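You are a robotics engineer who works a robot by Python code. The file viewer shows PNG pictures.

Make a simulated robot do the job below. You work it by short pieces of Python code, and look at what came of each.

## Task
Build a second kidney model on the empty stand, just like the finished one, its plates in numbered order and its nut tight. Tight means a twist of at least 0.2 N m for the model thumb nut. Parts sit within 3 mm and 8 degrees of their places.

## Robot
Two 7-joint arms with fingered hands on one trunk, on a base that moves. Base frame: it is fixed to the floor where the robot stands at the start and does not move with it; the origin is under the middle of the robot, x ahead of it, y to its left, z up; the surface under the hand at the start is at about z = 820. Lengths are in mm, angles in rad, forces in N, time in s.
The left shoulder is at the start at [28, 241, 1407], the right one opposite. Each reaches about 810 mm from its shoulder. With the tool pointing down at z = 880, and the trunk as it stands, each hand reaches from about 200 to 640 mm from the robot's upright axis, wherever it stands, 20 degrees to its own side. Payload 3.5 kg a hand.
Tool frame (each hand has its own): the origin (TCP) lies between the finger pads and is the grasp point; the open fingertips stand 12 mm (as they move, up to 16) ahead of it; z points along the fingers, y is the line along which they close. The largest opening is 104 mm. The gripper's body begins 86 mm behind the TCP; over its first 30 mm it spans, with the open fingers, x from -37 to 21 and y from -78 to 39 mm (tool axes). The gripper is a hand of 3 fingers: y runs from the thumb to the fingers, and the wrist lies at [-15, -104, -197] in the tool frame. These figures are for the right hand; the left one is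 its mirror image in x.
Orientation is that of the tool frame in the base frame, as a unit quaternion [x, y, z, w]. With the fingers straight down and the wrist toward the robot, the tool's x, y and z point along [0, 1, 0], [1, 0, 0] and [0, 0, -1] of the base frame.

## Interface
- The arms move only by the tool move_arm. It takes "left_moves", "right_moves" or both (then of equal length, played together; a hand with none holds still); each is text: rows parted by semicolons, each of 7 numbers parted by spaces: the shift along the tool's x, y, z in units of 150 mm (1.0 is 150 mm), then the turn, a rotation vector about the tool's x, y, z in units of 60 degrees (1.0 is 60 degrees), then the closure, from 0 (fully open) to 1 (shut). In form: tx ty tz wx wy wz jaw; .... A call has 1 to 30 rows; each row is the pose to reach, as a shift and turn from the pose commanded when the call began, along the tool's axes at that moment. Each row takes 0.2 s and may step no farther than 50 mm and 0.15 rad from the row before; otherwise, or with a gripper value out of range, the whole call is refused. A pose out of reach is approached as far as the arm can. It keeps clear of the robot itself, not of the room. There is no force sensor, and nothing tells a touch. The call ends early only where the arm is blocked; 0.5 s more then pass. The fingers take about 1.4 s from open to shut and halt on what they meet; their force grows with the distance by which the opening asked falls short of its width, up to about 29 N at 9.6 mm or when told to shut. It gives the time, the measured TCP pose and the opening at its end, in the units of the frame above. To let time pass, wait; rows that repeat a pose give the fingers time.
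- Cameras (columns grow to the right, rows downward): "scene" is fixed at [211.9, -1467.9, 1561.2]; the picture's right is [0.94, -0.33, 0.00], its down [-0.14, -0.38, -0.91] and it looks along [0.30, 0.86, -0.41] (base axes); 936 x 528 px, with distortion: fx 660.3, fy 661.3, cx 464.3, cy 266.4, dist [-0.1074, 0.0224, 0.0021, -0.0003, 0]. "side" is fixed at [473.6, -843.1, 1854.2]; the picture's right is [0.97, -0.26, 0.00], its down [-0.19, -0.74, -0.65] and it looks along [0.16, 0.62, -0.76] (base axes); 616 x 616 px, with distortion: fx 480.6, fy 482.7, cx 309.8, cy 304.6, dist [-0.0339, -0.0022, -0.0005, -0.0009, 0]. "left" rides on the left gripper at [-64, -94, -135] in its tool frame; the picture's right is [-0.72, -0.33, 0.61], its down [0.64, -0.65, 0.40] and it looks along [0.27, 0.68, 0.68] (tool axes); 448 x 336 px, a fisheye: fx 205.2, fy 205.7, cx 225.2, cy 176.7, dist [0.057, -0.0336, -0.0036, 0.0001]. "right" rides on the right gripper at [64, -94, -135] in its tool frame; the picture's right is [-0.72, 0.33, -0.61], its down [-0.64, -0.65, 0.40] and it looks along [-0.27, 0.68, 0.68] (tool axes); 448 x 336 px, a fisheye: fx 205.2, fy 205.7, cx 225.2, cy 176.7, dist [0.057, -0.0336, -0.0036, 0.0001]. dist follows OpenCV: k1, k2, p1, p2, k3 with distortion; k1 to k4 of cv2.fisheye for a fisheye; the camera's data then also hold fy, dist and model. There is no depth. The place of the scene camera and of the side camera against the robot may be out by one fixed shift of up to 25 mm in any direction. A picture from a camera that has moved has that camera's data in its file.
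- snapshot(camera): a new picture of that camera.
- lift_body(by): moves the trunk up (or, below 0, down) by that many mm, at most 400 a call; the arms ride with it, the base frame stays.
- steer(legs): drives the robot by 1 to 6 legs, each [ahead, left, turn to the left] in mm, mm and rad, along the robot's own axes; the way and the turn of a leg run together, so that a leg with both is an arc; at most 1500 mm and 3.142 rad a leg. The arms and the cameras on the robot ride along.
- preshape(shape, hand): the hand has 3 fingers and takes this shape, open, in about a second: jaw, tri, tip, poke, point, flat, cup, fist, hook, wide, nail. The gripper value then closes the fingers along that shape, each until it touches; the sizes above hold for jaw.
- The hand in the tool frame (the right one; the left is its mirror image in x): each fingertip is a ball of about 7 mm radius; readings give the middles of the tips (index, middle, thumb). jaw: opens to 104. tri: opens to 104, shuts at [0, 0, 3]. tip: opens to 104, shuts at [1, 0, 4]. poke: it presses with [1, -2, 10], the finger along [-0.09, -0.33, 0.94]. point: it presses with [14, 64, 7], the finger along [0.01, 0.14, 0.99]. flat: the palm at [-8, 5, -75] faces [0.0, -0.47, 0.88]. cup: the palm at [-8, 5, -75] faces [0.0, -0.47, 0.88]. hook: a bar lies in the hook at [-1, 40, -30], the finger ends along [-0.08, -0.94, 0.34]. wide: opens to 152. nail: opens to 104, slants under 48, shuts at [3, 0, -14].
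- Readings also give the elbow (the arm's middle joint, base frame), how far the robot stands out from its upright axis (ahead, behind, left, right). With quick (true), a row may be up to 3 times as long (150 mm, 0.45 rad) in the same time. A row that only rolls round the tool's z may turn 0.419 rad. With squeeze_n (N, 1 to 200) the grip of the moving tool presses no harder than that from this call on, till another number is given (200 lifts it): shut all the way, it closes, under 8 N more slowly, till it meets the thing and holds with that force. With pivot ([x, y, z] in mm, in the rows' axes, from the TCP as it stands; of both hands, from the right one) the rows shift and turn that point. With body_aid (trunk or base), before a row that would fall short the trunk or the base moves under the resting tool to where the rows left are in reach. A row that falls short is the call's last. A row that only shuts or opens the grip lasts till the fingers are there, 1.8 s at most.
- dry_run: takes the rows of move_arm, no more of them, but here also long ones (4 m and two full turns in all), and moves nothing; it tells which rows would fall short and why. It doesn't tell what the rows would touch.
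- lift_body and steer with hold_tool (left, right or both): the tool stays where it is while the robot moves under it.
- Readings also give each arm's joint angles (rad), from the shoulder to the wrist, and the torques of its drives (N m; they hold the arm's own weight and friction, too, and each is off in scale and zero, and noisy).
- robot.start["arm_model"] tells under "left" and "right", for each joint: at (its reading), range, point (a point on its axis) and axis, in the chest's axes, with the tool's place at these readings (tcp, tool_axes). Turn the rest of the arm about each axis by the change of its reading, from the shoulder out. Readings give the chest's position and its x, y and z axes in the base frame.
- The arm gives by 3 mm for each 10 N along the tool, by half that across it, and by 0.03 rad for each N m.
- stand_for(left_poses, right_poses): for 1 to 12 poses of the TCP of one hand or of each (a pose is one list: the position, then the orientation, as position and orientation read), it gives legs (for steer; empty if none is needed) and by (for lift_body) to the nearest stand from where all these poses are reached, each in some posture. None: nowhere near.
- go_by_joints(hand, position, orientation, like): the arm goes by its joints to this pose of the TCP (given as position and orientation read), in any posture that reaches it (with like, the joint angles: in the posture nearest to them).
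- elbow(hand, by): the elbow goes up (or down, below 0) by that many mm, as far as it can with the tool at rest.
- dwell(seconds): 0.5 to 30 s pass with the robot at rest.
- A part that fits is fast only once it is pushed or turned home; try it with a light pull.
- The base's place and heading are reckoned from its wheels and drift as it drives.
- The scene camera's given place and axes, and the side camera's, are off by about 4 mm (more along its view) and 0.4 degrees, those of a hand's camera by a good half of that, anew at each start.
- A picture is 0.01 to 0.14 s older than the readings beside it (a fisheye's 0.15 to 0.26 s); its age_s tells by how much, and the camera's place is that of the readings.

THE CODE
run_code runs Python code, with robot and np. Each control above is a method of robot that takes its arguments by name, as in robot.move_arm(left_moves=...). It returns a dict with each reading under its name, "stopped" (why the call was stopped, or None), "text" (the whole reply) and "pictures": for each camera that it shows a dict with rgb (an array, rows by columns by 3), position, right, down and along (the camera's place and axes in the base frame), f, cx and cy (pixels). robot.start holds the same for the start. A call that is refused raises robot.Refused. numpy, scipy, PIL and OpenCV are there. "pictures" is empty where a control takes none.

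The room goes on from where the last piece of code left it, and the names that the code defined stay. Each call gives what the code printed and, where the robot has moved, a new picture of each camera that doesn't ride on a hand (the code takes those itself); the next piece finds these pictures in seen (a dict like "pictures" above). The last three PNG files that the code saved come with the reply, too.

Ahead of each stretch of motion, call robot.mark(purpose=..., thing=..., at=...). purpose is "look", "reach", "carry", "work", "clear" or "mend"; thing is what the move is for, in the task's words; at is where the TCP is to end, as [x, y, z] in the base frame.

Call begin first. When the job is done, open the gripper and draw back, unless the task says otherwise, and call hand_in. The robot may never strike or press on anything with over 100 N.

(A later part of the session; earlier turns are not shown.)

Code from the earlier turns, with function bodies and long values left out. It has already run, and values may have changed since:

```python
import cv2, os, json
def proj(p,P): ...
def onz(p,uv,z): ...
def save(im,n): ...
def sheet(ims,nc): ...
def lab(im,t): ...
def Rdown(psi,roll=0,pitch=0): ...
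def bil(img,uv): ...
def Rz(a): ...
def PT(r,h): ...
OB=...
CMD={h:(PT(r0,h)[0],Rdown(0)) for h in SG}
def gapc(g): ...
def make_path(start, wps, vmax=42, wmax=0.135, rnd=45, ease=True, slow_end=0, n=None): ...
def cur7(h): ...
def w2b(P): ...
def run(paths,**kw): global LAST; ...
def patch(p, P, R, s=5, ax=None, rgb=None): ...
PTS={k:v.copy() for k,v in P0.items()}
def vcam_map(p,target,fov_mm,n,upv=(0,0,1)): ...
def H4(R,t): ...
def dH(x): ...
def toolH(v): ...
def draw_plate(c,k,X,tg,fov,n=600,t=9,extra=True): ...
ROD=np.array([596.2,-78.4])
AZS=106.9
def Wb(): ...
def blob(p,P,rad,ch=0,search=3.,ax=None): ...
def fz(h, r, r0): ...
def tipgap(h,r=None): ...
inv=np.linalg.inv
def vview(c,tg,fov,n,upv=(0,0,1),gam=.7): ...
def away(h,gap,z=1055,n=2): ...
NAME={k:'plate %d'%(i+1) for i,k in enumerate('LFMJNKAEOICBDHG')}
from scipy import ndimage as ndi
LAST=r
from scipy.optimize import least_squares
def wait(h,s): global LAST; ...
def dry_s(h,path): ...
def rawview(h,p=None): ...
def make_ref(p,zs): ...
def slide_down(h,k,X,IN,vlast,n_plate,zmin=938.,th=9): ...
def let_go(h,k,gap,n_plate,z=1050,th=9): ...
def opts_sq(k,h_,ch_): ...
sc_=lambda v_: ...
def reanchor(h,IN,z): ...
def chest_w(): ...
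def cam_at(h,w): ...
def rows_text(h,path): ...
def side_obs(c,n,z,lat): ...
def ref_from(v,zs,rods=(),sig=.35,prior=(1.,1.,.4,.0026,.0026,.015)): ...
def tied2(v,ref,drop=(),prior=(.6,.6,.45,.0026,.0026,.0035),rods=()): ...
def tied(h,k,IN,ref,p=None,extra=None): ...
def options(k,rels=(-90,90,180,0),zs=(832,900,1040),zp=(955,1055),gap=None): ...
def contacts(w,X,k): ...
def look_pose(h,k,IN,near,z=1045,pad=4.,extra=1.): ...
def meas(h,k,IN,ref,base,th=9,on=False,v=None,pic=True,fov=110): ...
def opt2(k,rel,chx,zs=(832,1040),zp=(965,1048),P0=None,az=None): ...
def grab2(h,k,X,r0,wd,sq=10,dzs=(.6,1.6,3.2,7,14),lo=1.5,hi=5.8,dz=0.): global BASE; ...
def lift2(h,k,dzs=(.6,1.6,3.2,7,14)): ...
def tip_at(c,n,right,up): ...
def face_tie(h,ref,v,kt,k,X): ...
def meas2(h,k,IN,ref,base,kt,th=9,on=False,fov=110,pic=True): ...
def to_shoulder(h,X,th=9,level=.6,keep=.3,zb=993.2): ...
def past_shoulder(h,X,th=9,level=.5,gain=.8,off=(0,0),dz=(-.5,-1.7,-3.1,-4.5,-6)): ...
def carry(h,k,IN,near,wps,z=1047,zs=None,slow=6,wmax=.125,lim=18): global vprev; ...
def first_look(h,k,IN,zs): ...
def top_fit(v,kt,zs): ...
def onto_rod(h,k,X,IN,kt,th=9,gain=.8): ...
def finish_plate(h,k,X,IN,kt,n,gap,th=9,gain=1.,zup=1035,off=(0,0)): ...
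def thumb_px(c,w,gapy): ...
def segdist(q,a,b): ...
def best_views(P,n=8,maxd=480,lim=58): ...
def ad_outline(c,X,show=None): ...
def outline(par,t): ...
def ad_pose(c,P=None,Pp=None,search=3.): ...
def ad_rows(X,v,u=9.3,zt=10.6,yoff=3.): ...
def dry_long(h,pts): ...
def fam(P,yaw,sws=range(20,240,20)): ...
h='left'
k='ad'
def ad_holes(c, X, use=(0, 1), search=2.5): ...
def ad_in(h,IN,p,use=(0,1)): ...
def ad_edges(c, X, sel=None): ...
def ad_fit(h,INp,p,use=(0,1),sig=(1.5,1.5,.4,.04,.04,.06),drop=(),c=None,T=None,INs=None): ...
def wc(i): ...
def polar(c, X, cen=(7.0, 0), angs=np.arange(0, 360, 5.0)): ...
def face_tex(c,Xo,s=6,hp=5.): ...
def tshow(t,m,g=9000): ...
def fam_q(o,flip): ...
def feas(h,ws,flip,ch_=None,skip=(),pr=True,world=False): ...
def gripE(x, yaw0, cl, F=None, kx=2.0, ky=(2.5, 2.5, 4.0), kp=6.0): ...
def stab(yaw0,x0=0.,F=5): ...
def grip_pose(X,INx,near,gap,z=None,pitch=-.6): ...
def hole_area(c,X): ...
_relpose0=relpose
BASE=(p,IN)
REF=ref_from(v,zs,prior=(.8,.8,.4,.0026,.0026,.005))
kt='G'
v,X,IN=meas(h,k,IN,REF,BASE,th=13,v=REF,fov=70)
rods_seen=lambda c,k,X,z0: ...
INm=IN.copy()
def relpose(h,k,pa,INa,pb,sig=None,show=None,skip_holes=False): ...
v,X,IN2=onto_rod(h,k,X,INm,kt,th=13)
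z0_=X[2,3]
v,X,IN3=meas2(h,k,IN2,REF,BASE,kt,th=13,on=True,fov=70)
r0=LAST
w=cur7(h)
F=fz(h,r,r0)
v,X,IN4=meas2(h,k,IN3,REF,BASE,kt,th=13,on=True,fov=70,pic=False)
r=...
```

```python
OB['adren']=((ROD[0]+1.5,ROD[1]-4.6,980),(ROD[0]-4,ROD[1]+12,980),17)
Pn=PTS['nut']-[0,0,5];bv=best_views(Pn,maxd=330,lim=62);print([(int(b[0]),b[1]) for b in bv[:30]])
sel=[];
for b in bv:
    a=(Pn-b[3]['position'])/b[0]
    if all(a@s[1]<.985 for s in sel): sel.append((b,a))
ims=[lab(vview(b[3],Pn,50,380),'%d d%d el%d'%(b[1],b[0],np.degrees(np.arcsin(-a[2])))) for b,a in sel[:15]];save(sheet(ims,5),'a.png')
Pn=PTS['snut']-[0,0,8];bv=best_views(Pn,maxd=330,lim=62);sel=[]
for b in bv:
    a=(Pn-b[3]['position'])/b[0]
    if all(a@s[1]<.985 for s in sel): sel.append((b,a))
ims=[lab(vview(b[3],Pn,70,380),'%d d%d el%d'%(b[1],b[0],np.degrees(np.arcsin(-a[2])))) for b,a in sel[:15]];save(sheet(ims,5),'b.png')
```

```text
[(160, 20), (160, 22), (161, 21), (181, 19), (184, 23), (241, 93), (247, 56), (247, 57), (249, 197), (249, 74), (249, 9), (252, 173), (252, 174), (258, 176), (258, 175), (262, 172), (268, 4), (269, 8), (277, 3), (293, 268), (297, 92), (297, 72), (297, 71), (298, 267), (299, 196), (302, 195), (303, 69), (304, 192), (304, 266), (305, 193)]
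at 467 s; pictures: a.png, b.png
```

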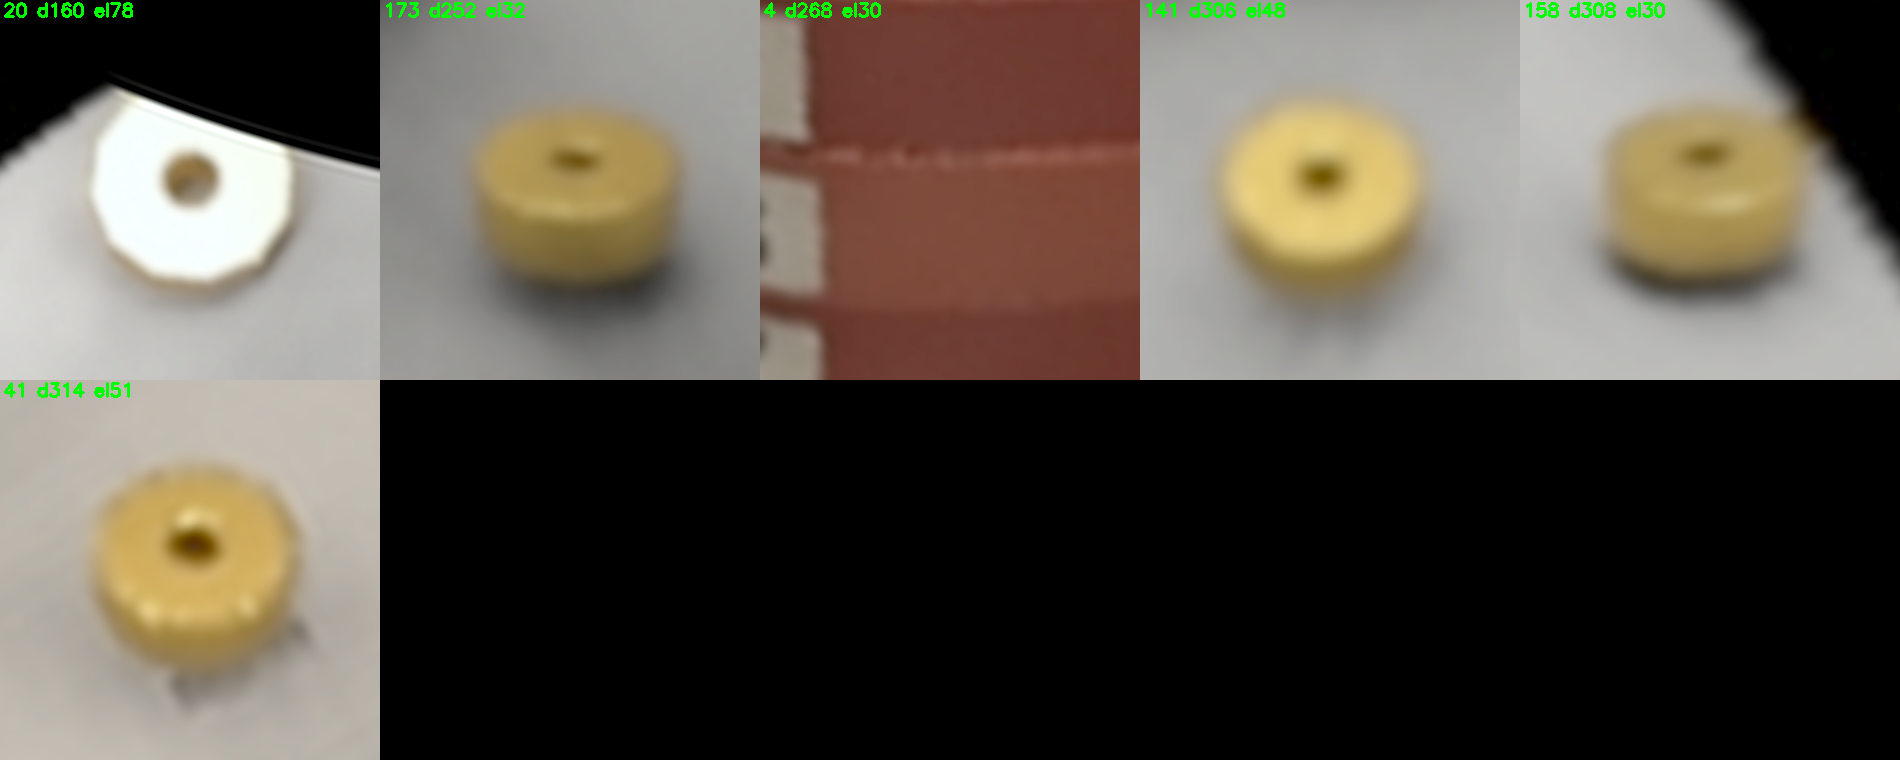

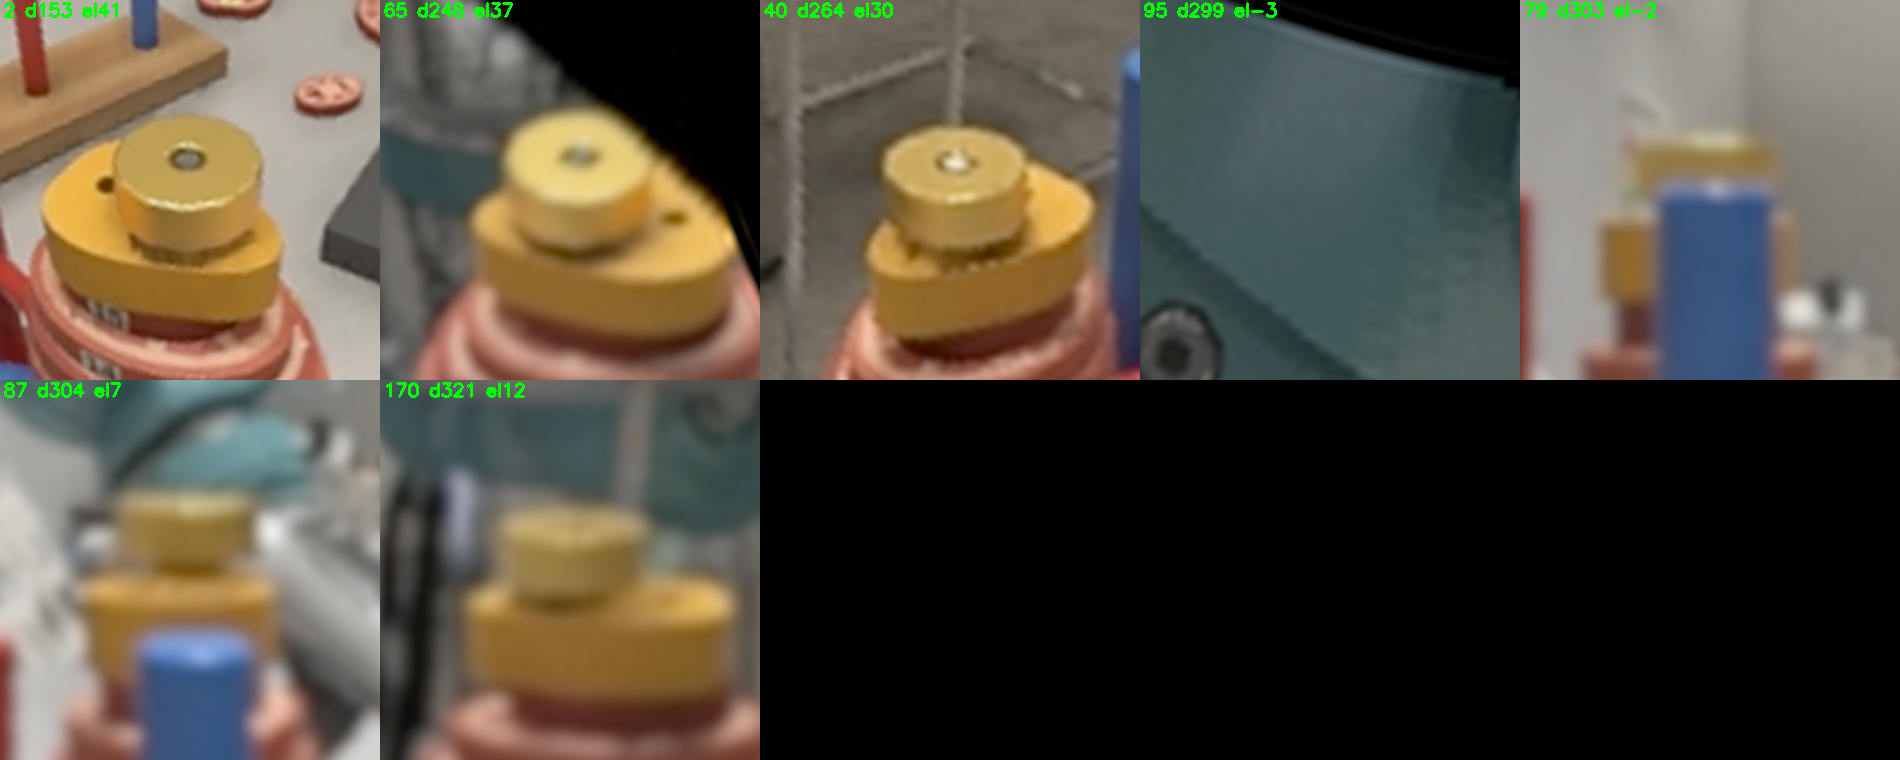

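```python
for yw in(-85,-100,-115,-130):
    feas(h,[[*w2b(np.array([463.7,-10.2,833]))[:3],yw,0,0,gapc(42)],[*w2b(np.array([463.7,-10.2,900]))[:3],yw,0,0,gapc(42)]],1)
Pr=w2b(np.r_[ROD,1005.]);sk=('rod','pin','stack2','stack','adren')
_=feas(h,[[*Pr,yw,0,0,gapc(36)] for yw in range(-50,-440,-20)],1,skip=sk)
w0=cur7(h)
for end in(-250,-300,-340,-380,-410):
    print(end,dry_long(h,[[*Pr,yw,0,0,w0[6]] for yw in np.linspace(-75,end,14)]))
```

```text
[455.  -2. 833. -85.] sw (np.int64(10), np.int64(150)) best 40 mar 0.69 arm 58 torso 105 [-0.4  0.3  0.3  1.7 -2.1  1.2  1.7] hand 33 stand
[455.  -2. 900. -85.] sw (np.int64(10), np.int64(140)) best 50 mar 0.59 arm 94 torso 146 [-0.5  0.4  0.3  1.9 -2.   1.2  2. ] hand 50 sample
[ 455.   -2.  833. -100.] sw (np.int64(0), np.int64(150)) best 20 mar 0.49 arm 58 torso 61 [-0.2  0.1  0.5  1.6 -2.3  1.5  1.4] hand 26 sbase
[ 455.   -2.  900. -100.] sw (np.int64(0), np.int64(140)) best 50 mar 0.67 arm 88 torso 161 [-0.4  0.5  0.3  1.8 -2.   1.3  1.8] hand 39 sample
[ 455.   -2.  833. -115.] sw (np.int64(-10), np.int64(150)) best 50 mar 0.68 arm 51 torso 159 [-0.2  0.5  0.1  1.5 -1.9  1.3  1.4] hand 19 sbase
[ 455.   -2.  900. -115.] sw (np.int64(10), np.int64(140)) best 50 mar 0.56 arm 90 torso 173 [-0.3  0.6  0.2  1.8 -1.9  1.5  1.6] hand 28 sample
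[ 455.   -2.  833. -130.] sw (np.int64(-10), np.int64(150)) best 50 mar 0.55 arm 64 torso 166 [-0.1  0.5  0.   1.4 -2.   1.5  1.2] hand 15 sbase
[ 455.   -2.  900. -130.] sw (np.int64(20), np.int64(140)) best 50 mar 0.43 arm 96 torso 182 [-0.2  0.6  0.1  1.7 -1.9  1.6  1.4] hand 21 sample
[ 590.  -70. 1005.  -50.] sw (np.int64(-10), np.int64(120)) best 100 mar 0.43 arm 216 torso 203 [ 0.6  1.4 -1.2  2.  -2.4  0.6 -2.4] hand 148 stand
[ 590.  -70. 1005.  -70.] sw (np.int64(-20), np.int64(90)) best 40 mar 0.44 arm 134 torso 187 [-0.   0.6  0.2  1.9 -2.2  1.3  2.6] hand 148 stand
[ 590.  -70. 1005.  -90.] sw (np.int64(-10), np.int64(120)) best 50 mar 0.69 arm 139 torso 220 [ 0.1  0.8 -0.   1.7 -1.9  1.3  2.2] hand 135 wall
[ 590.  -70. 1005. -110.] sw (np.int64(10), np.int64(120)) best 50 mar 0.51 arm 138 torso 220 [ 0.2  0.8 -0.1  1.6 -1.7  1.5  1.9] hand 106 wall
[ 590.  -70. 1005. -130.] sw (np.int64(30), np.int64(130)) best 60 mar 0.44 arm 128 torso 236 [ 0.5  0.9 -0.4  1.4 -1.6  1.6  1.6] hand 86 wall
[ 590.  -70. 1005. -150.] sw (np.int64(40), np.int64(130)) best 80 mar 0.47 arm 114 torso 254 [ 0.9  0.9 -1.   1.3 -1.3  1.5  1.3] hand 78 wall
[ 590.  -70. 1005. -170.] sw (np.int64(60), np.int64(130)) best 90 mar 0.40 arm 116 torso 250 [ 1.1  0.9 -1.4  1.2 -1.2  1.6  1. ] hand 82 wall
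[ 590.  -70. 1005. -190.] sw (np.int64(70), np.int64(130)) best 110 mar 0.45 arm 128 torso 245 [ 1.4  0.8 -1.9  1.1 -1.1  1.6  0.7] hand 98 wall
[ 590.  -70. 1005. -210.] sw (np.int64(80), np.int64(130)) best 120 mar 0.41 arm 150 torso 236 [ 1.5  0.7 -2.2  1.2 -1.1  1.5  0.4] hand 102 wall
[ 590.  -70. 1005. -230.] sw (np.int64(90), np.int64(130)) best 120 mar 0.39 arm 178 torso 233 [ 1.5  0.6 -2.2  1.3 -1.2  1.6  0.2] hand 119 wall
[ 590.  -70. 1005. -250.] sw (np.int64(90), np.int64(130)) best 120 mar 0.36 arm 196 torso 232 [ 1.6  0.6 -2.2  1.4 -1.4  1.6  0.1] hand 148 wall
[ 590.  -70. 1005. -270.] sw (np.int64(90), np.int64(130)) best 110 mar 0.33 arm 191 torso 239 [ 1.5  0.7 -2.   1.6 -1.7  1.7 -0.1] hand 148 stand
[ 590.  -70. 1005. -290.] sw (np.int64(90), np.int64(130)) best 110 mar 0.36 arm 188 torso 231 [ 1.5  0.8 -2.1  1.7 -1.9  1.7 -0.2] hand 148 stand
[ 590.  -70. 1005. -310.] sw (np.int64(0), np.int64(130)) best 110 mar 0.40 arm 183 torso 202 [ 1.5  0.8 -2.1  1.9 -2.2  1.6 -0.4] hand 148 stand
[ 590.  -70. 1005. -330.] sw (np.int64(0), np.int64(120)) best 110 mar 0.44 arm 180 torso 180 [ 1.5  0.9 -2.1  2.  -2.4  1.5 -0.7] hand 148 stand
[ 590.  -70. 1005. -350.] sw (np.int64(0), np.int64(120)) best 110 mar 0.23 arm 181 torso 172 [ 1.5  1.1 -2.1  2.1 -2.6  1.4 -1. ] hand 148 stand
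[ 590.  -70. 1005. -370.] sw (np.int64(80), np.int64(120)) best 100 mar 0.08 arm 199 torso 182 [ 1.   1.2 -1.6  2.1 -2.8  1.2 -1.4] hand 148 stand
[ 590.  -70. 1005. -390.] sw (np.int64(40), np.int64(110)) best 60 mar 0.18 arm 163 torso 193 [-0.1  0.9 -0.2  2.1 -2.7  1.1 -2.5] hand 148 stand
[ 590.  -70. 1005. -410.] sw (np.int64(-10), np.int64(120)) best 100 mar 0.43 arm 216 torso 203 [ 0.6  1.4 -1.2  2.  -2.4  0.6 -2.4] hand 148 stand
[ 590.  -70. 1005. -430.] sw (np.int64(-20), np.int64(90)) best 40 mar 0.44 arm 134 torso 187 [-0.   0.6  0.2  1.9 -2.2  1.3  2.6] hand 148 stand
-250 every row is in reach
-300 every row is in reach
-340 left hand would fall short: row 13, 14 (row 13: joint 5, 7 at its end (1 is at the shoulder); short by 2.0 mm and 1.204 rad; another posture of the arm reaches the last p
-380 left hand would fall short: row 12, 13, 14 (row 12: joint 5, 7 at its end (1 is at the shoulder); short by 1.0 mm and 0.977 rad; another posture of the arm reaches the la
-410 left hand would fall short: row 11, 12, 13 (row 11: joint 5, 7 at its end (1 is at the shoulder); short by 1.0 mm and 0.977 rad; another posture of the arm reaches the la
at 467 s; pictures: scene, side
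```

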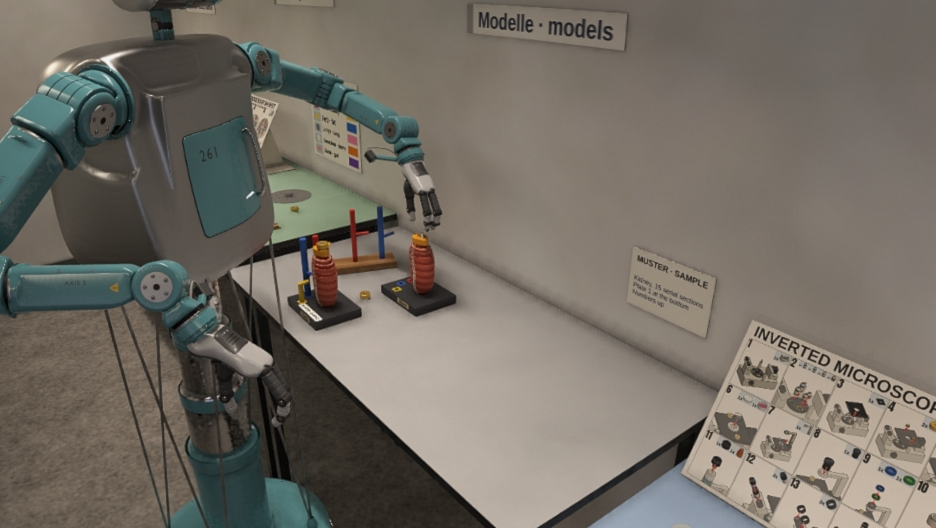

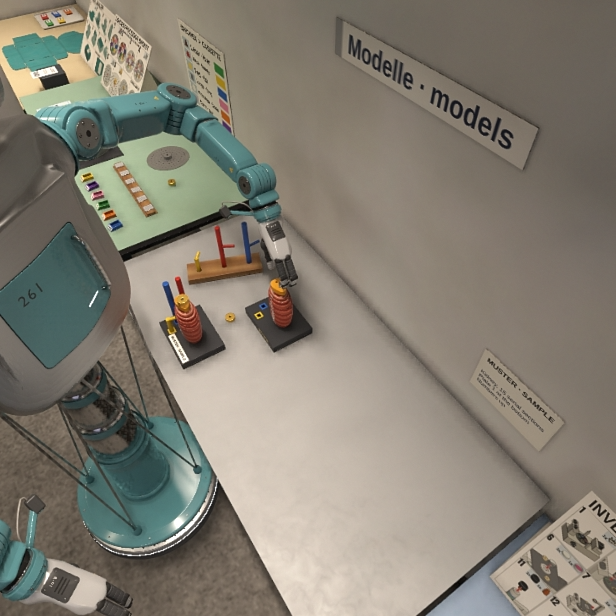

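```python
NAME['nut']='thumb nut';ZN=834.4;NC=np.array([2.3,-2.2,0])
def nut_pose7(Pw,yaw,z,gap,nc=NC,pitch=-.6,roll=0):
    R=Rdown(yaw,roll,pitch);P=w2b(np.array(Pw,float));return np.array([*(P-R@[nc[0],nc[1],0])[:2],z,yaw,roll,pitch,gapc(gap) if gap is not None else 1])
wh=nut_pose7(PTS['nut'],-88,864,42);w0=cur7(h)
path=make_path(w0,[[520,-20,1022,-80,0,0,.55],[wh[0]+10,wh[1]+6,945,-88,0,0,wh[6]],wh],vmax=40,slow_end=4);d=dry_s(h,path);print(len(path),d);o_=feas(h,path,1);
if d.startswith('every') and min(x[2] for x in o_[2:])>15:
    robot.mark(purpose='reach',thing='thumb nut',at=[float(wh[0]),float(wh[1]),833.])
    r=run({h:path});v=rawview(h);c=v['c'];q,con=blob(c,np.r_[PTS['nut'][:2],ZN],3.2,search=3.);Pn=onz(c,q,ZN);print(Pn,con)
    save(sheet([vview(c,Pn,70,800),np.clip(patch(c,Pn,20,20)[0][::-1],0,255).astype(np.uint8)],2),'a.png');save(cv2.resize(v['p']['rgb'],None,fx=3,fy=3,interpolation=cv2.INTER_CUBIC),'b.png')
```

```text
10 every row is in reach
[ 577.  -59. 1030.  -74.] sw (np.int64(-10), np.int64(110)) best 50 mar 0.41 arm 154 torso 222 [-0.1  0.8  0.1  2.  -2.   1.3  2.6] hand 17 rod
[ 554.  -43. 1027.  -76.] sw (np.int64(0), np.int64(110)) best 50 mar 0.47 arm 160 torso 218 [-0.2  0.7  0.2  2.  -2.   1.3  2.5] hand 13 rod
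[ 525.  -25. 1016.  -80.] sw (np.int64(0), np.int64(110)) best 50 mar 0.44 arm 162 torso 207 [-0.3  0.7  0.3  2.1 -2.   1.3  2.4] hand 29 adren
[500. -12. 994. -83.] sw (np.int64(0), np.int64(110)) best 50 mar 0.43 arm 153 torso 191 [-0.4  0.6  0.4  2.1 -2.   1.3  2.3] hand 47 stack2
[479.  -5. 966. -86.] sw (np.int64(0), np.int64(120)) best 50 mar 0.46 arm 135 torso 175 [-0.5  0.5  0.4  2.1 -2.   1.3  2.2] hand 63 stack
[465.  -1. 933. -88.] sw (np.int64(10), np.int64(130)) best 50 mar 0.52 arm 112 torso 160 [-0.5  0.5  0.3  2.  -2.   1.3  2. ] hand 60 sample
[458.  -1. 903. -88.] sw (np.int64(10), np.int64(140)) best 50 mar 0.61 arm 92 torso 151 [-0.5  0.5  0.3  1.9 -2.   1.2  1.9] hand 52 sample
[455.  -3. 881. -88.] sw (np.int64(10), np.int64(140)) best 50 mar 0.68 arm 79 torso 146 [-0.5  0.4  0.3  1.8 -2.   1.2  1.9] hand 46 sbase
[454.  -4. 868. -88.] sw (np.int64(10), np.int64(150)) best 50 mar 0.70 arm 72 torso 143 [-0.5  0.4  0.2  1.8 -2.   1.1  1.9] hand 38 sbase
[453.  -4. 864. -88.] sw (np.int64(10), np.int64(150)) best 50 mar 0.70 arm 70 torso 142 [-0.4  0.4  0.2  1.8 -2.   1.1  1.8] hand 35 sbase
t469.7 left pos [454.3  -3.4 863.7] err [ 1.1  0.8 -0.3] rot err [-0.09  0.12 -0.05] gap 42.5 swivel 112 q [-0.15, 1.19, -0.76, 1.76, -1.51, 0.29, 2.09] tips [[-5.4, 27.9, 3.8], [11.5, 28.2, 4.3], [0.3, -28.8, 3.0]]
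[463.301 -10.667 834.4  ] 0.42501779736314976
at 470 s; pictures: scene, side, a.png, b.png
```

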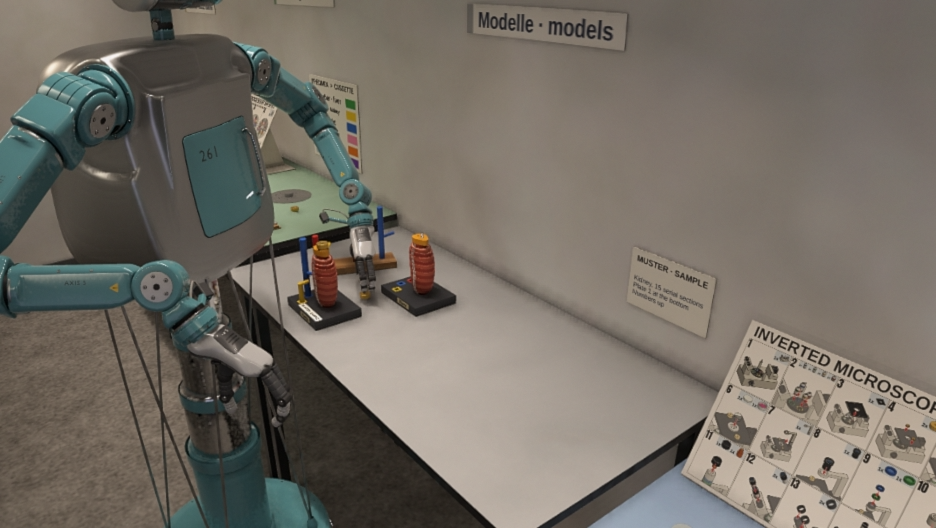

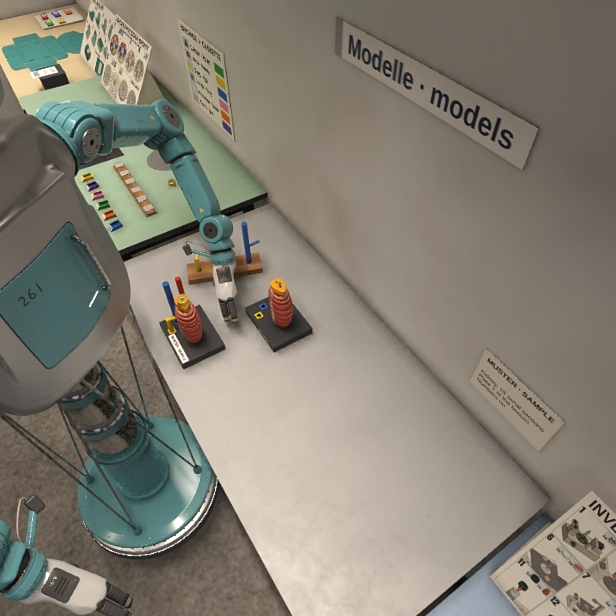

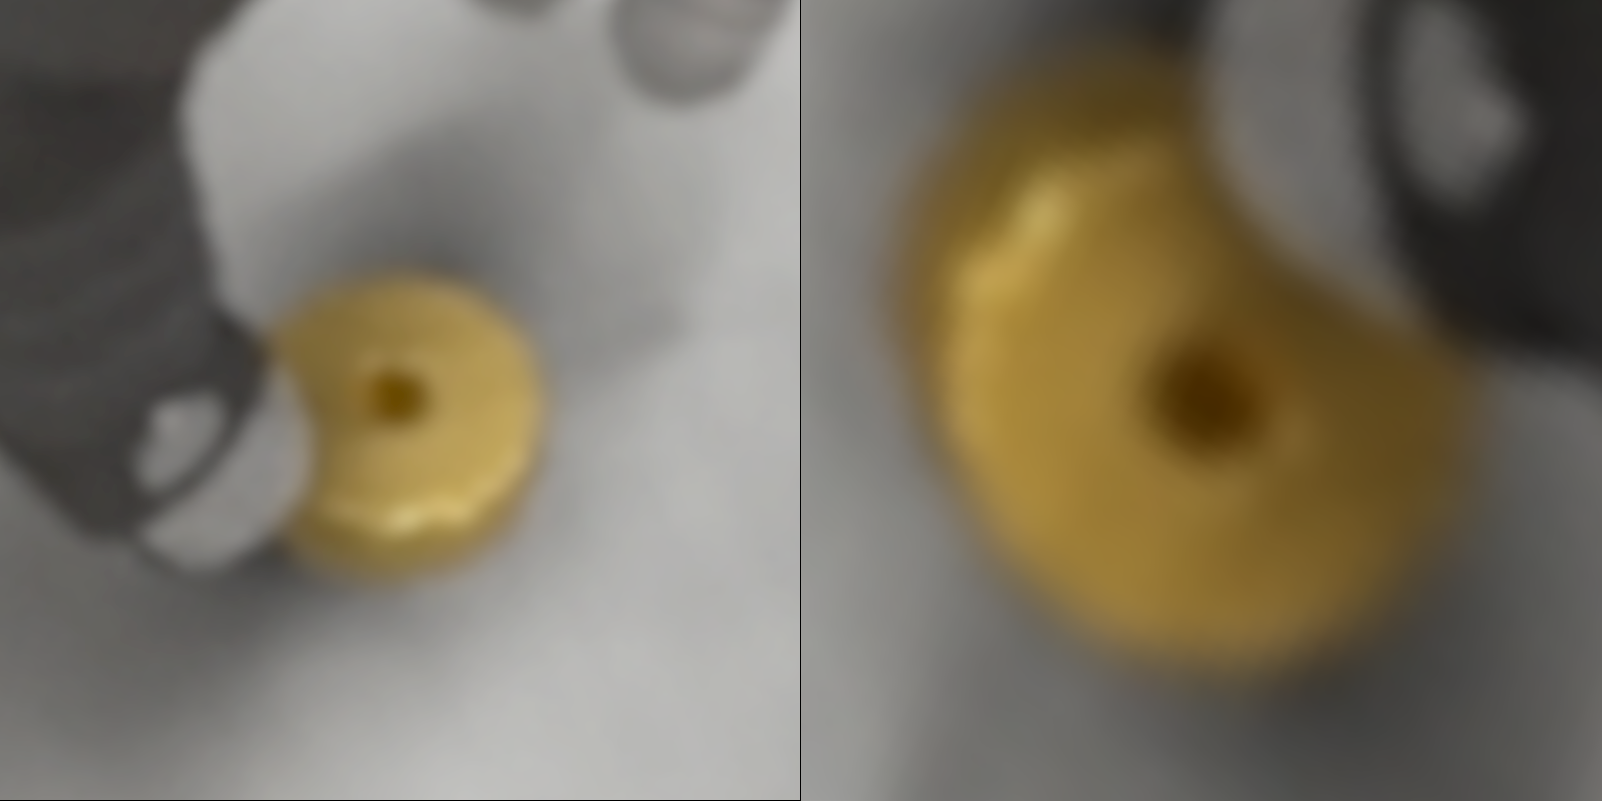

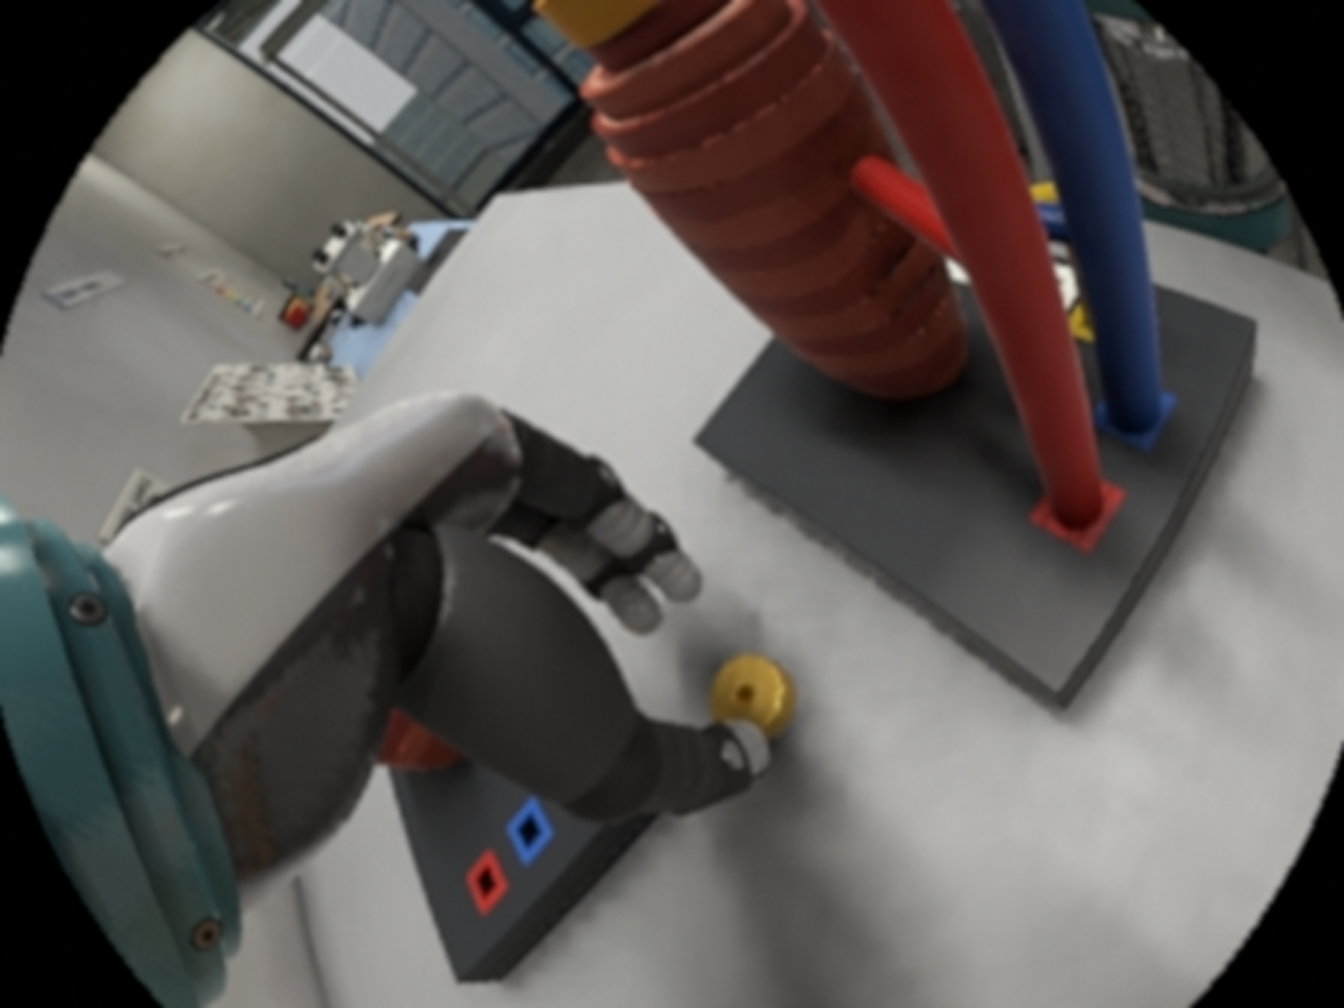

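```python
vN_hover=v;k='nut'
wg=nut_pose7(Pn,-88,833.4,40);err=PT(LAST,h)[0]-CMD[h][0];wg[:2]-=.5*err[:2]
rows=np.array([wg+np.r_[0,0,d,0,0,0,0] for d in(21,10.5,4,1.3,0)]);print(dry_s(h,rows))
r0=LAST;r=run({h:rows});print(fz(h,r,r0))
vN0=rawview(h);c=vN0['c'];q,con=blob(c,Pn,3.2,search=3.);Pn2=onz(c,q,ZN);Jn=inv(Wb()@vN0['p']['tool'])@np.r_[Pn2,1];print(Pn2,Jn)
if np.abs(Jn[:2]-NC[:2]).max()<1.8:
    w=cur7(h);w[6]=1;r=run({h:np.array([w])},squeeze_n=5);r=wait(h,1.0);print('force',fz(h,r,r0),'gap',tipgap(h))
    vN1=rawview(h);c=vN1['c'];q,con=blob(c,Pn,3.2,search=3.);Pn3=onz(c,q,ZN);Jn=inv(Wb()@vN1['p']['tool'])@np.r_[Pn3,1];print(Pn3,Jn)
save(sheet([vview(vN0['c'],Pn,70,800),vview(c,Pn,70,800)],2),'a.png')
```

```text
every row is in reach
t471.1 left pos [451.7  -5.8 832.3] err [-0.5 -0.7 -1.1] rot err [-0.09  0.12 -0.05] gap 40.4 swivel 108 q [-0.15, 1.09, -0.75, 1.65, -1.44, 0.32, 1.93] tips [[-5.5, 27.1, 3.7], [11.9, 26.7, 4.7], [-0.1, -27.4, 2.9]]
[ 0.1 -0.2  1.1]
[462.736  -8.851 834.4  ] [ 2.866 -4.334 -1.644  1.   ]
at 471 s; pictures: scene, side, a.png
```

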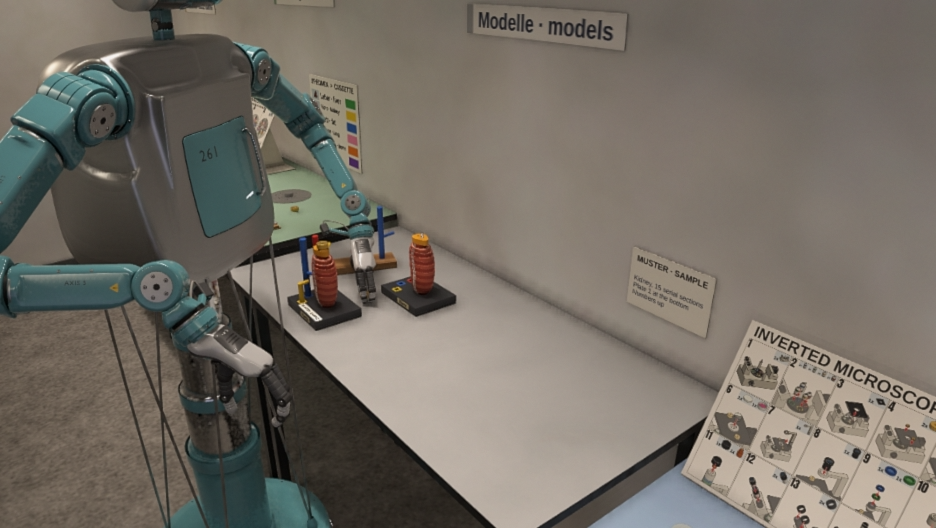

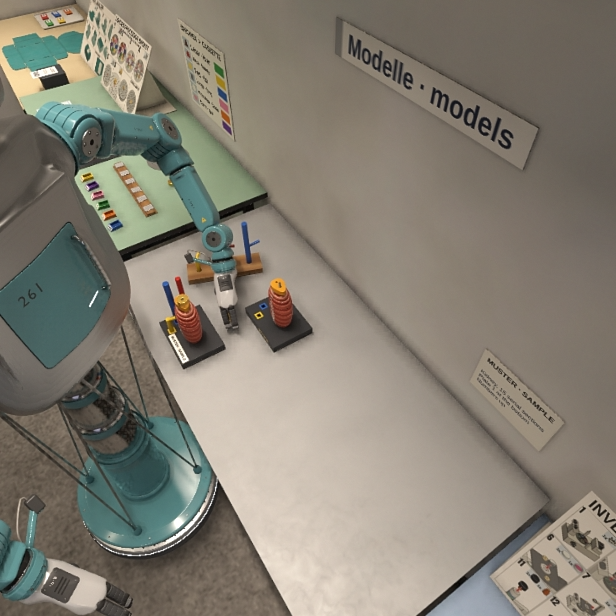

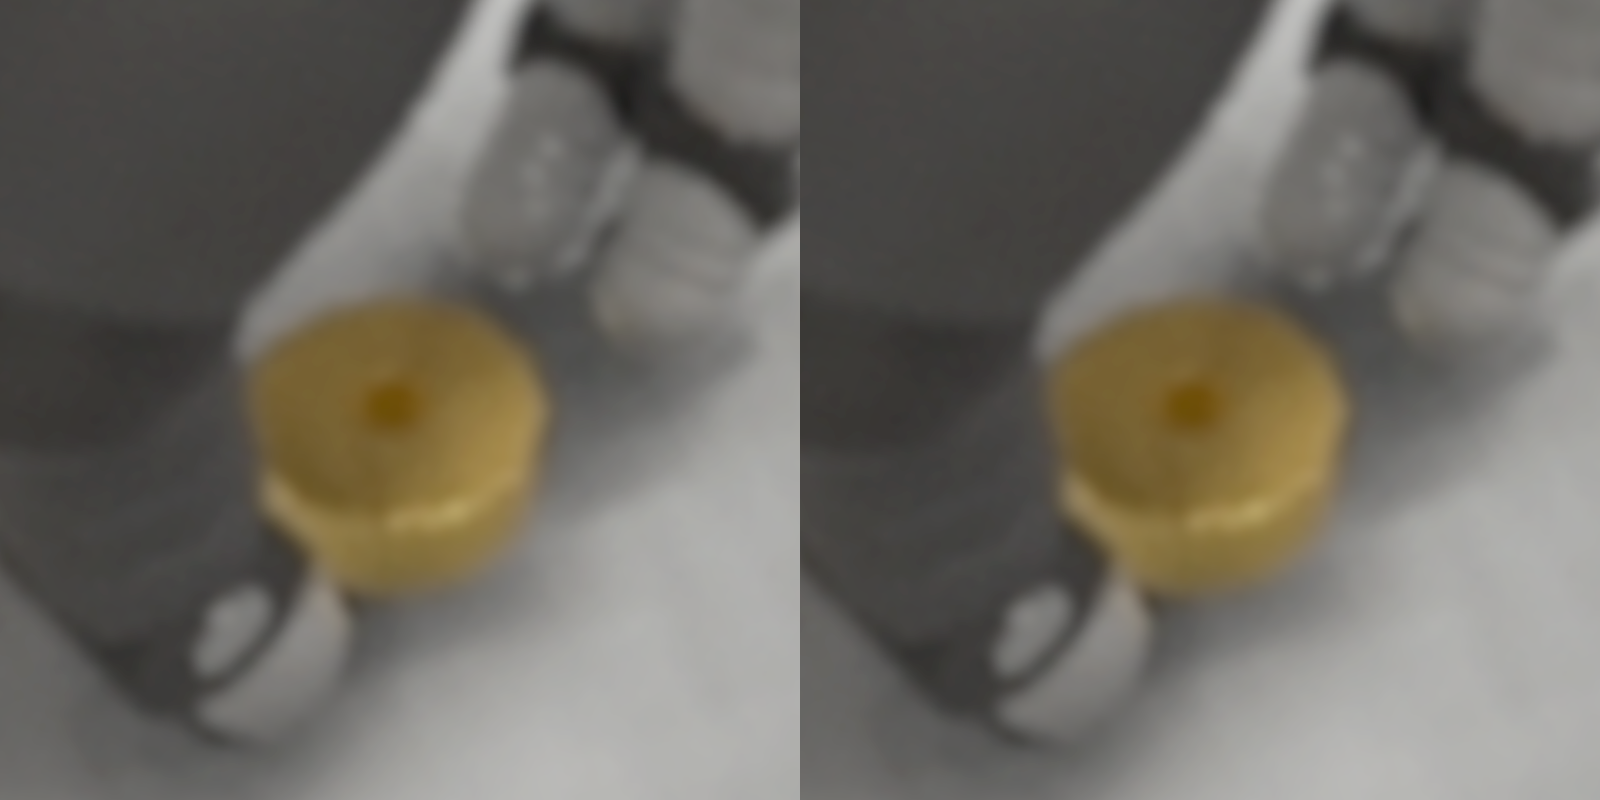

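```python
w=cur7(h);w[6]=1;r=run({h:np.array([w])},squeeze_n=5);r=wait(h,1.0);print('force',fz(h,r,r0),'gap',tipgap(h))
vN1=rawview(h);c=vN1['c']
def nut_draw(c,X,tg,fov,n=800,gam=.7):
    im=vview(c,tg,fov,n,gam=gam).copy();f,_=vcam_map(c,tg,fov,n);t=np.linspace(0,6.283,48)
    for rr,z,col in((12.8,0,(0,255,0)),(12.8,-11,(0,255,255)),(3.1,0,(0,255,0))):
        for x in f((np.c_[rr*np.cos(t),rr*np.sin(t),0*t+z,0*t+1]@X.T)[:,:3])[::1 if rr>4 else 3]: cv2.circle(im,tuple(np.round(x).astype(int)),1,col,-1)
    return im
Xn=H4(np.eye(3),[463.1,-9.7,ZN])
save(sheet([nut_draw(vN0['c'],Xn,Pn,60),nut_draw(c,Xn,Pn,60)],2),'a.png')
```

```text
t472.6 left pos [451.8  -5.7 832.3] err [-0.4 -0.6 -1.1] rot err [-0.09  0.12 -0.05] gap 21.4 swivel 108 q [-0.15, 1.09, -0.75, 1.65, -1.44, 0.32, 1.93] tips [[-6.2, 15.4, 4.9], [11.0, 18.1, 4.1], [-1.5, -18.1, 2.1]]
t 473.6 opening 20.4 tip gap 20.3 [[-6.0, 14.4, 4.4], [10.7, 17.4, 4.3], [-1.0, -18.4, 2.5]]
force [ 0.3 -0.3 -0. ] gap 20.3
at 474 s; pictures: scene, side, a.png
```

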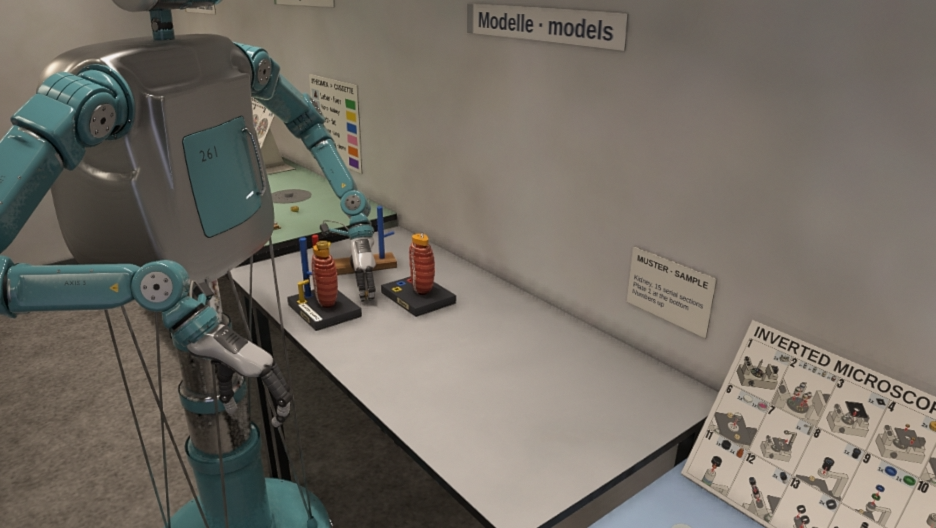

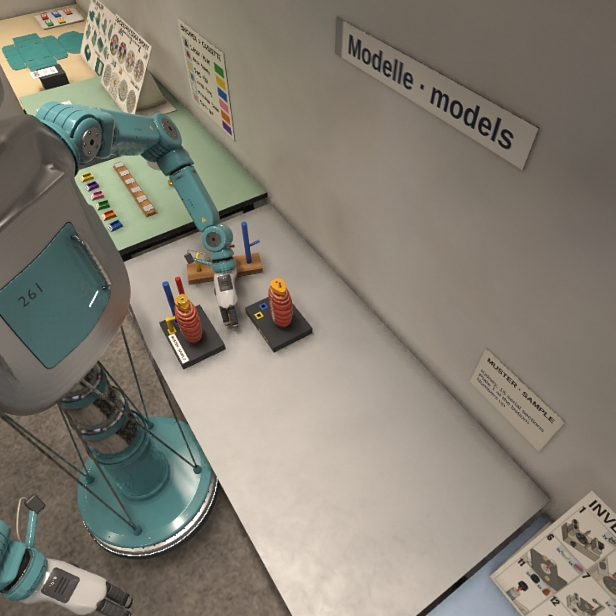

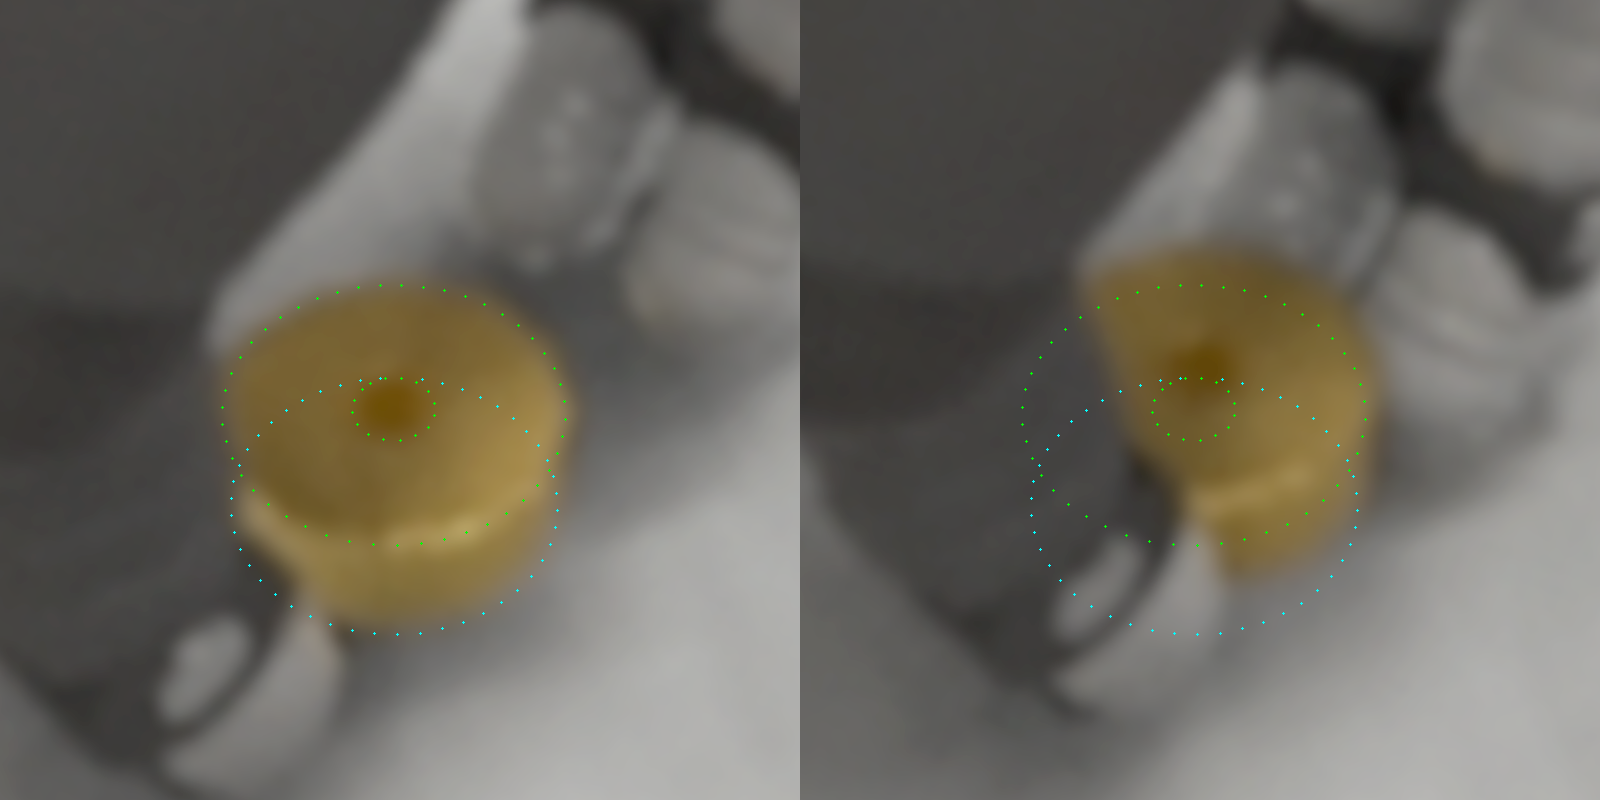

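```python
def nut_edges(c,X,R=12.9,skip=None):
    # silhouette points of the nut's head; offsets in px along the outward normal
    cam=(inv(X)@np.r_[c['position'],1])[:3];a0=np.arctan2(cam[1],cam[0]);I=c['rgb'].astype(np.float32);Y=(I[...,0]+I[...,1])/2-I[...,2];out={};f=lambda q:proj(c,(X@np.r_[q,1])[:3])
    pts=[(a,-.5 if abs(a)>90 else -10.5) for a in range(-180,180,10) if abs(abs(a)-88)>6]+[(s*86,z) for s in(-1,1) for z in(-3,-5.5,-8)]
    for a,z in pts:
        t=a0+np.radians(a);d=np.array([np.cos(t),np.sin(t),0]);Pm=R*d+[0,0,z];q=f(Pm);tv=(f(Pm+[0,0,.5]) if abs(a)==86 else f(Pm+[-d[1]*.5,d[0]*.5,0]))-q;tv/=np.linalg.norm(tv);n=np.array([tv[1],-tv[0]]);n*=np.sign(n@(f(Pm+d)-q))
        s=np.arange(-4.5,4.51,.25);pr=np.mean([bil(Y,q+s[:,None]*n+b*tv) for b in(-.6,0,.6)],0);gd=-np.gradient(ndi.gaussian_filter1d(pr,2,mode='nearest'));j=gd[6:-6].argmax()+6
        w=np.clip(gd-.5*gd[j],0,None)*(np.abs(s-s[j])<2.1);amp=pr[max(j-8,0)]-pr[min(j+8,len(s)-1)]
        if w.sum()>0: out[a,z]=(Pm,q+n*(w@s/w.sum()),n,w@s/w.sum(),amp)
    return out
def nut_fit(c,X,keep=lambda a,z:True,sig=(3,3,.05,.002,.002),pr=True,sR=.3):
    X0=X.copy();sig=np.r_[sig,sR];x=np.zeros(6);mk=lambda x:X0@dH(np.r_[x[:5],0])
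    for it in range(3):
        E=nut_edges(c,mk(x));ks=[q for q in E if keep(*q) and E[q][4]>14];P=np.array([E[q][0] for q in ks]);Q=np.array([E[q][1] for q in ks]);N=np.array([E[q][2] for q in ks])
        def res(x): return np.r_[((proj(c,(np.c_[P*[1+x[5]/12.9,1+x[5]/12.9,1],np.ones(len(P))]@mk(x).T)[:,:3])-Q)*N).sum(1)/.35,x/sig]
        sc=np.array([1,1,1,.03,.03,1]);o=least_squares(res,x,x_scale=sc,loss='soft_l1',jac=lambda x:np.stack([(res(x+e*.02)-res(x-e*.02))/(.04*e.sum()) for e in np.diag(sc)],1));x=o.x
    if pr: print('nut',mk(x)[:3,3].round(2),'R %.2f'%(12.9+x[5]),'tilt',np.degrees(x[3:5]).round(1),'rms %.2f'%(o.fun[:-6].std()*.35),len(ks))
    return mk(x)
E=nut_edges(vN0['c'],Xn);print([(q,round(E[q][3],1),int(E[q][4])) for q in E])
KO=lambda a,z:not(-100<a<-20)
Xa=nut_fit(vN0['c'],Xn,KO);print(inv(Wb()@vN0['p']['tool'])@Xa[:,3])
KC=lambda a,z:not(-160<a<15)
Xb=nut_fit(c,H4(np.eye(3),[465.3,-12.5,ZN]),KC);print(inv(Wb()@vN1['p']['tool'])@Xb[:,3])
save(sheet([nut_draw(vN0['c'],Xa,Pn,60),nut_draw(c,Xb,Pn,60)],2),'a.png')
```

```text
[((-180, -0.5), np.float64(0.4), 39), ((-170, -0.5), np.float64(0.2), 40), ((-160, -0.5), np.float64(0.2), 39), ((-150, -0.5), np.float64(0.1), 39), ((-140, -0.5), np.float64(0.2), 39), ((-130, -0.5), np.float64(0.3), 39), ((-120, -0.5), np.float64(0.4), 40), ((-110, -0.5), np.float64(0.3), 41), ((-100, -0.5), np.float64(-0.1), 38), ((-80, -10.5), np.float64(-1.2), 46), ((-70, -10.5), np.float64(-1.6), 45), ((-60, -10.5), np.float64(-2.1), 47), ((-50, -10.5), np.float64(-2.4), 49), ((-40, -10.5), np.float64(-2.1), 45), ((-30, -10.5), np.float64(-1.5), 38), ((-20, -10.5), np.float64(-1.0), 37), ((-10, -10.5), np.float64(-0.7), 41), ((0, -10.5), np.float64(-0.8), 41), ((10, -10.5), np.float64(-1.0), 42), ((20, -10.5), np.float64(-1.0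), 45), ((30, -10.5), np.float64(-0.8), 46), ((40, -10.5), np.float64(-1.0), 48), ((50, -10.5), np.float64(-1.1), 48), ((60, -10.5), np.float64(-1.0), 48), ((70, -10.5), np.float64(-1.1), 48), ((80, -10.5), np.float64(-1.0), 51), ((100, -0.5), np.float64(0.1), 58), ((110, -0.5), np.float64(0.2), 53), ((120, -0.5), np.float64(0.5), 46), ((130, -0.5), np.float64(0.4), 45), ((140, -0.5), np.float64(0.6), 42), ((150, -0.5), np.float64(0.6), 39), ((160, -0.5), np.float64(0.4), 38), ((170, -0.5), np.float64(0.5), 38), ((-86, -3), np.float64(-1.1), 37), ((-86, -5.5), np.float64(-1.2), 37), ((-86, -8), np.float64(-1.1), 38), ((86, -3), np.float64(-0.1), 62), ((86, -5.5), np.float64(-0.4), 62), ((86, -8), np.float64(-0.5), 59)]
nut [463.63 -10.29 834.4 ] R 12.70 tilt [0. 0.] rms 0.25 31
[ 3.726 -2.869 -1.629  1.   ]
nut [465.33 -13.72 834.4 ] R 12.70 tilt [ 0. -0.] rms 0.17 21
[ 5.351  0.566 -1.555  1.   ]
at 474 s; pictures: a.png
```

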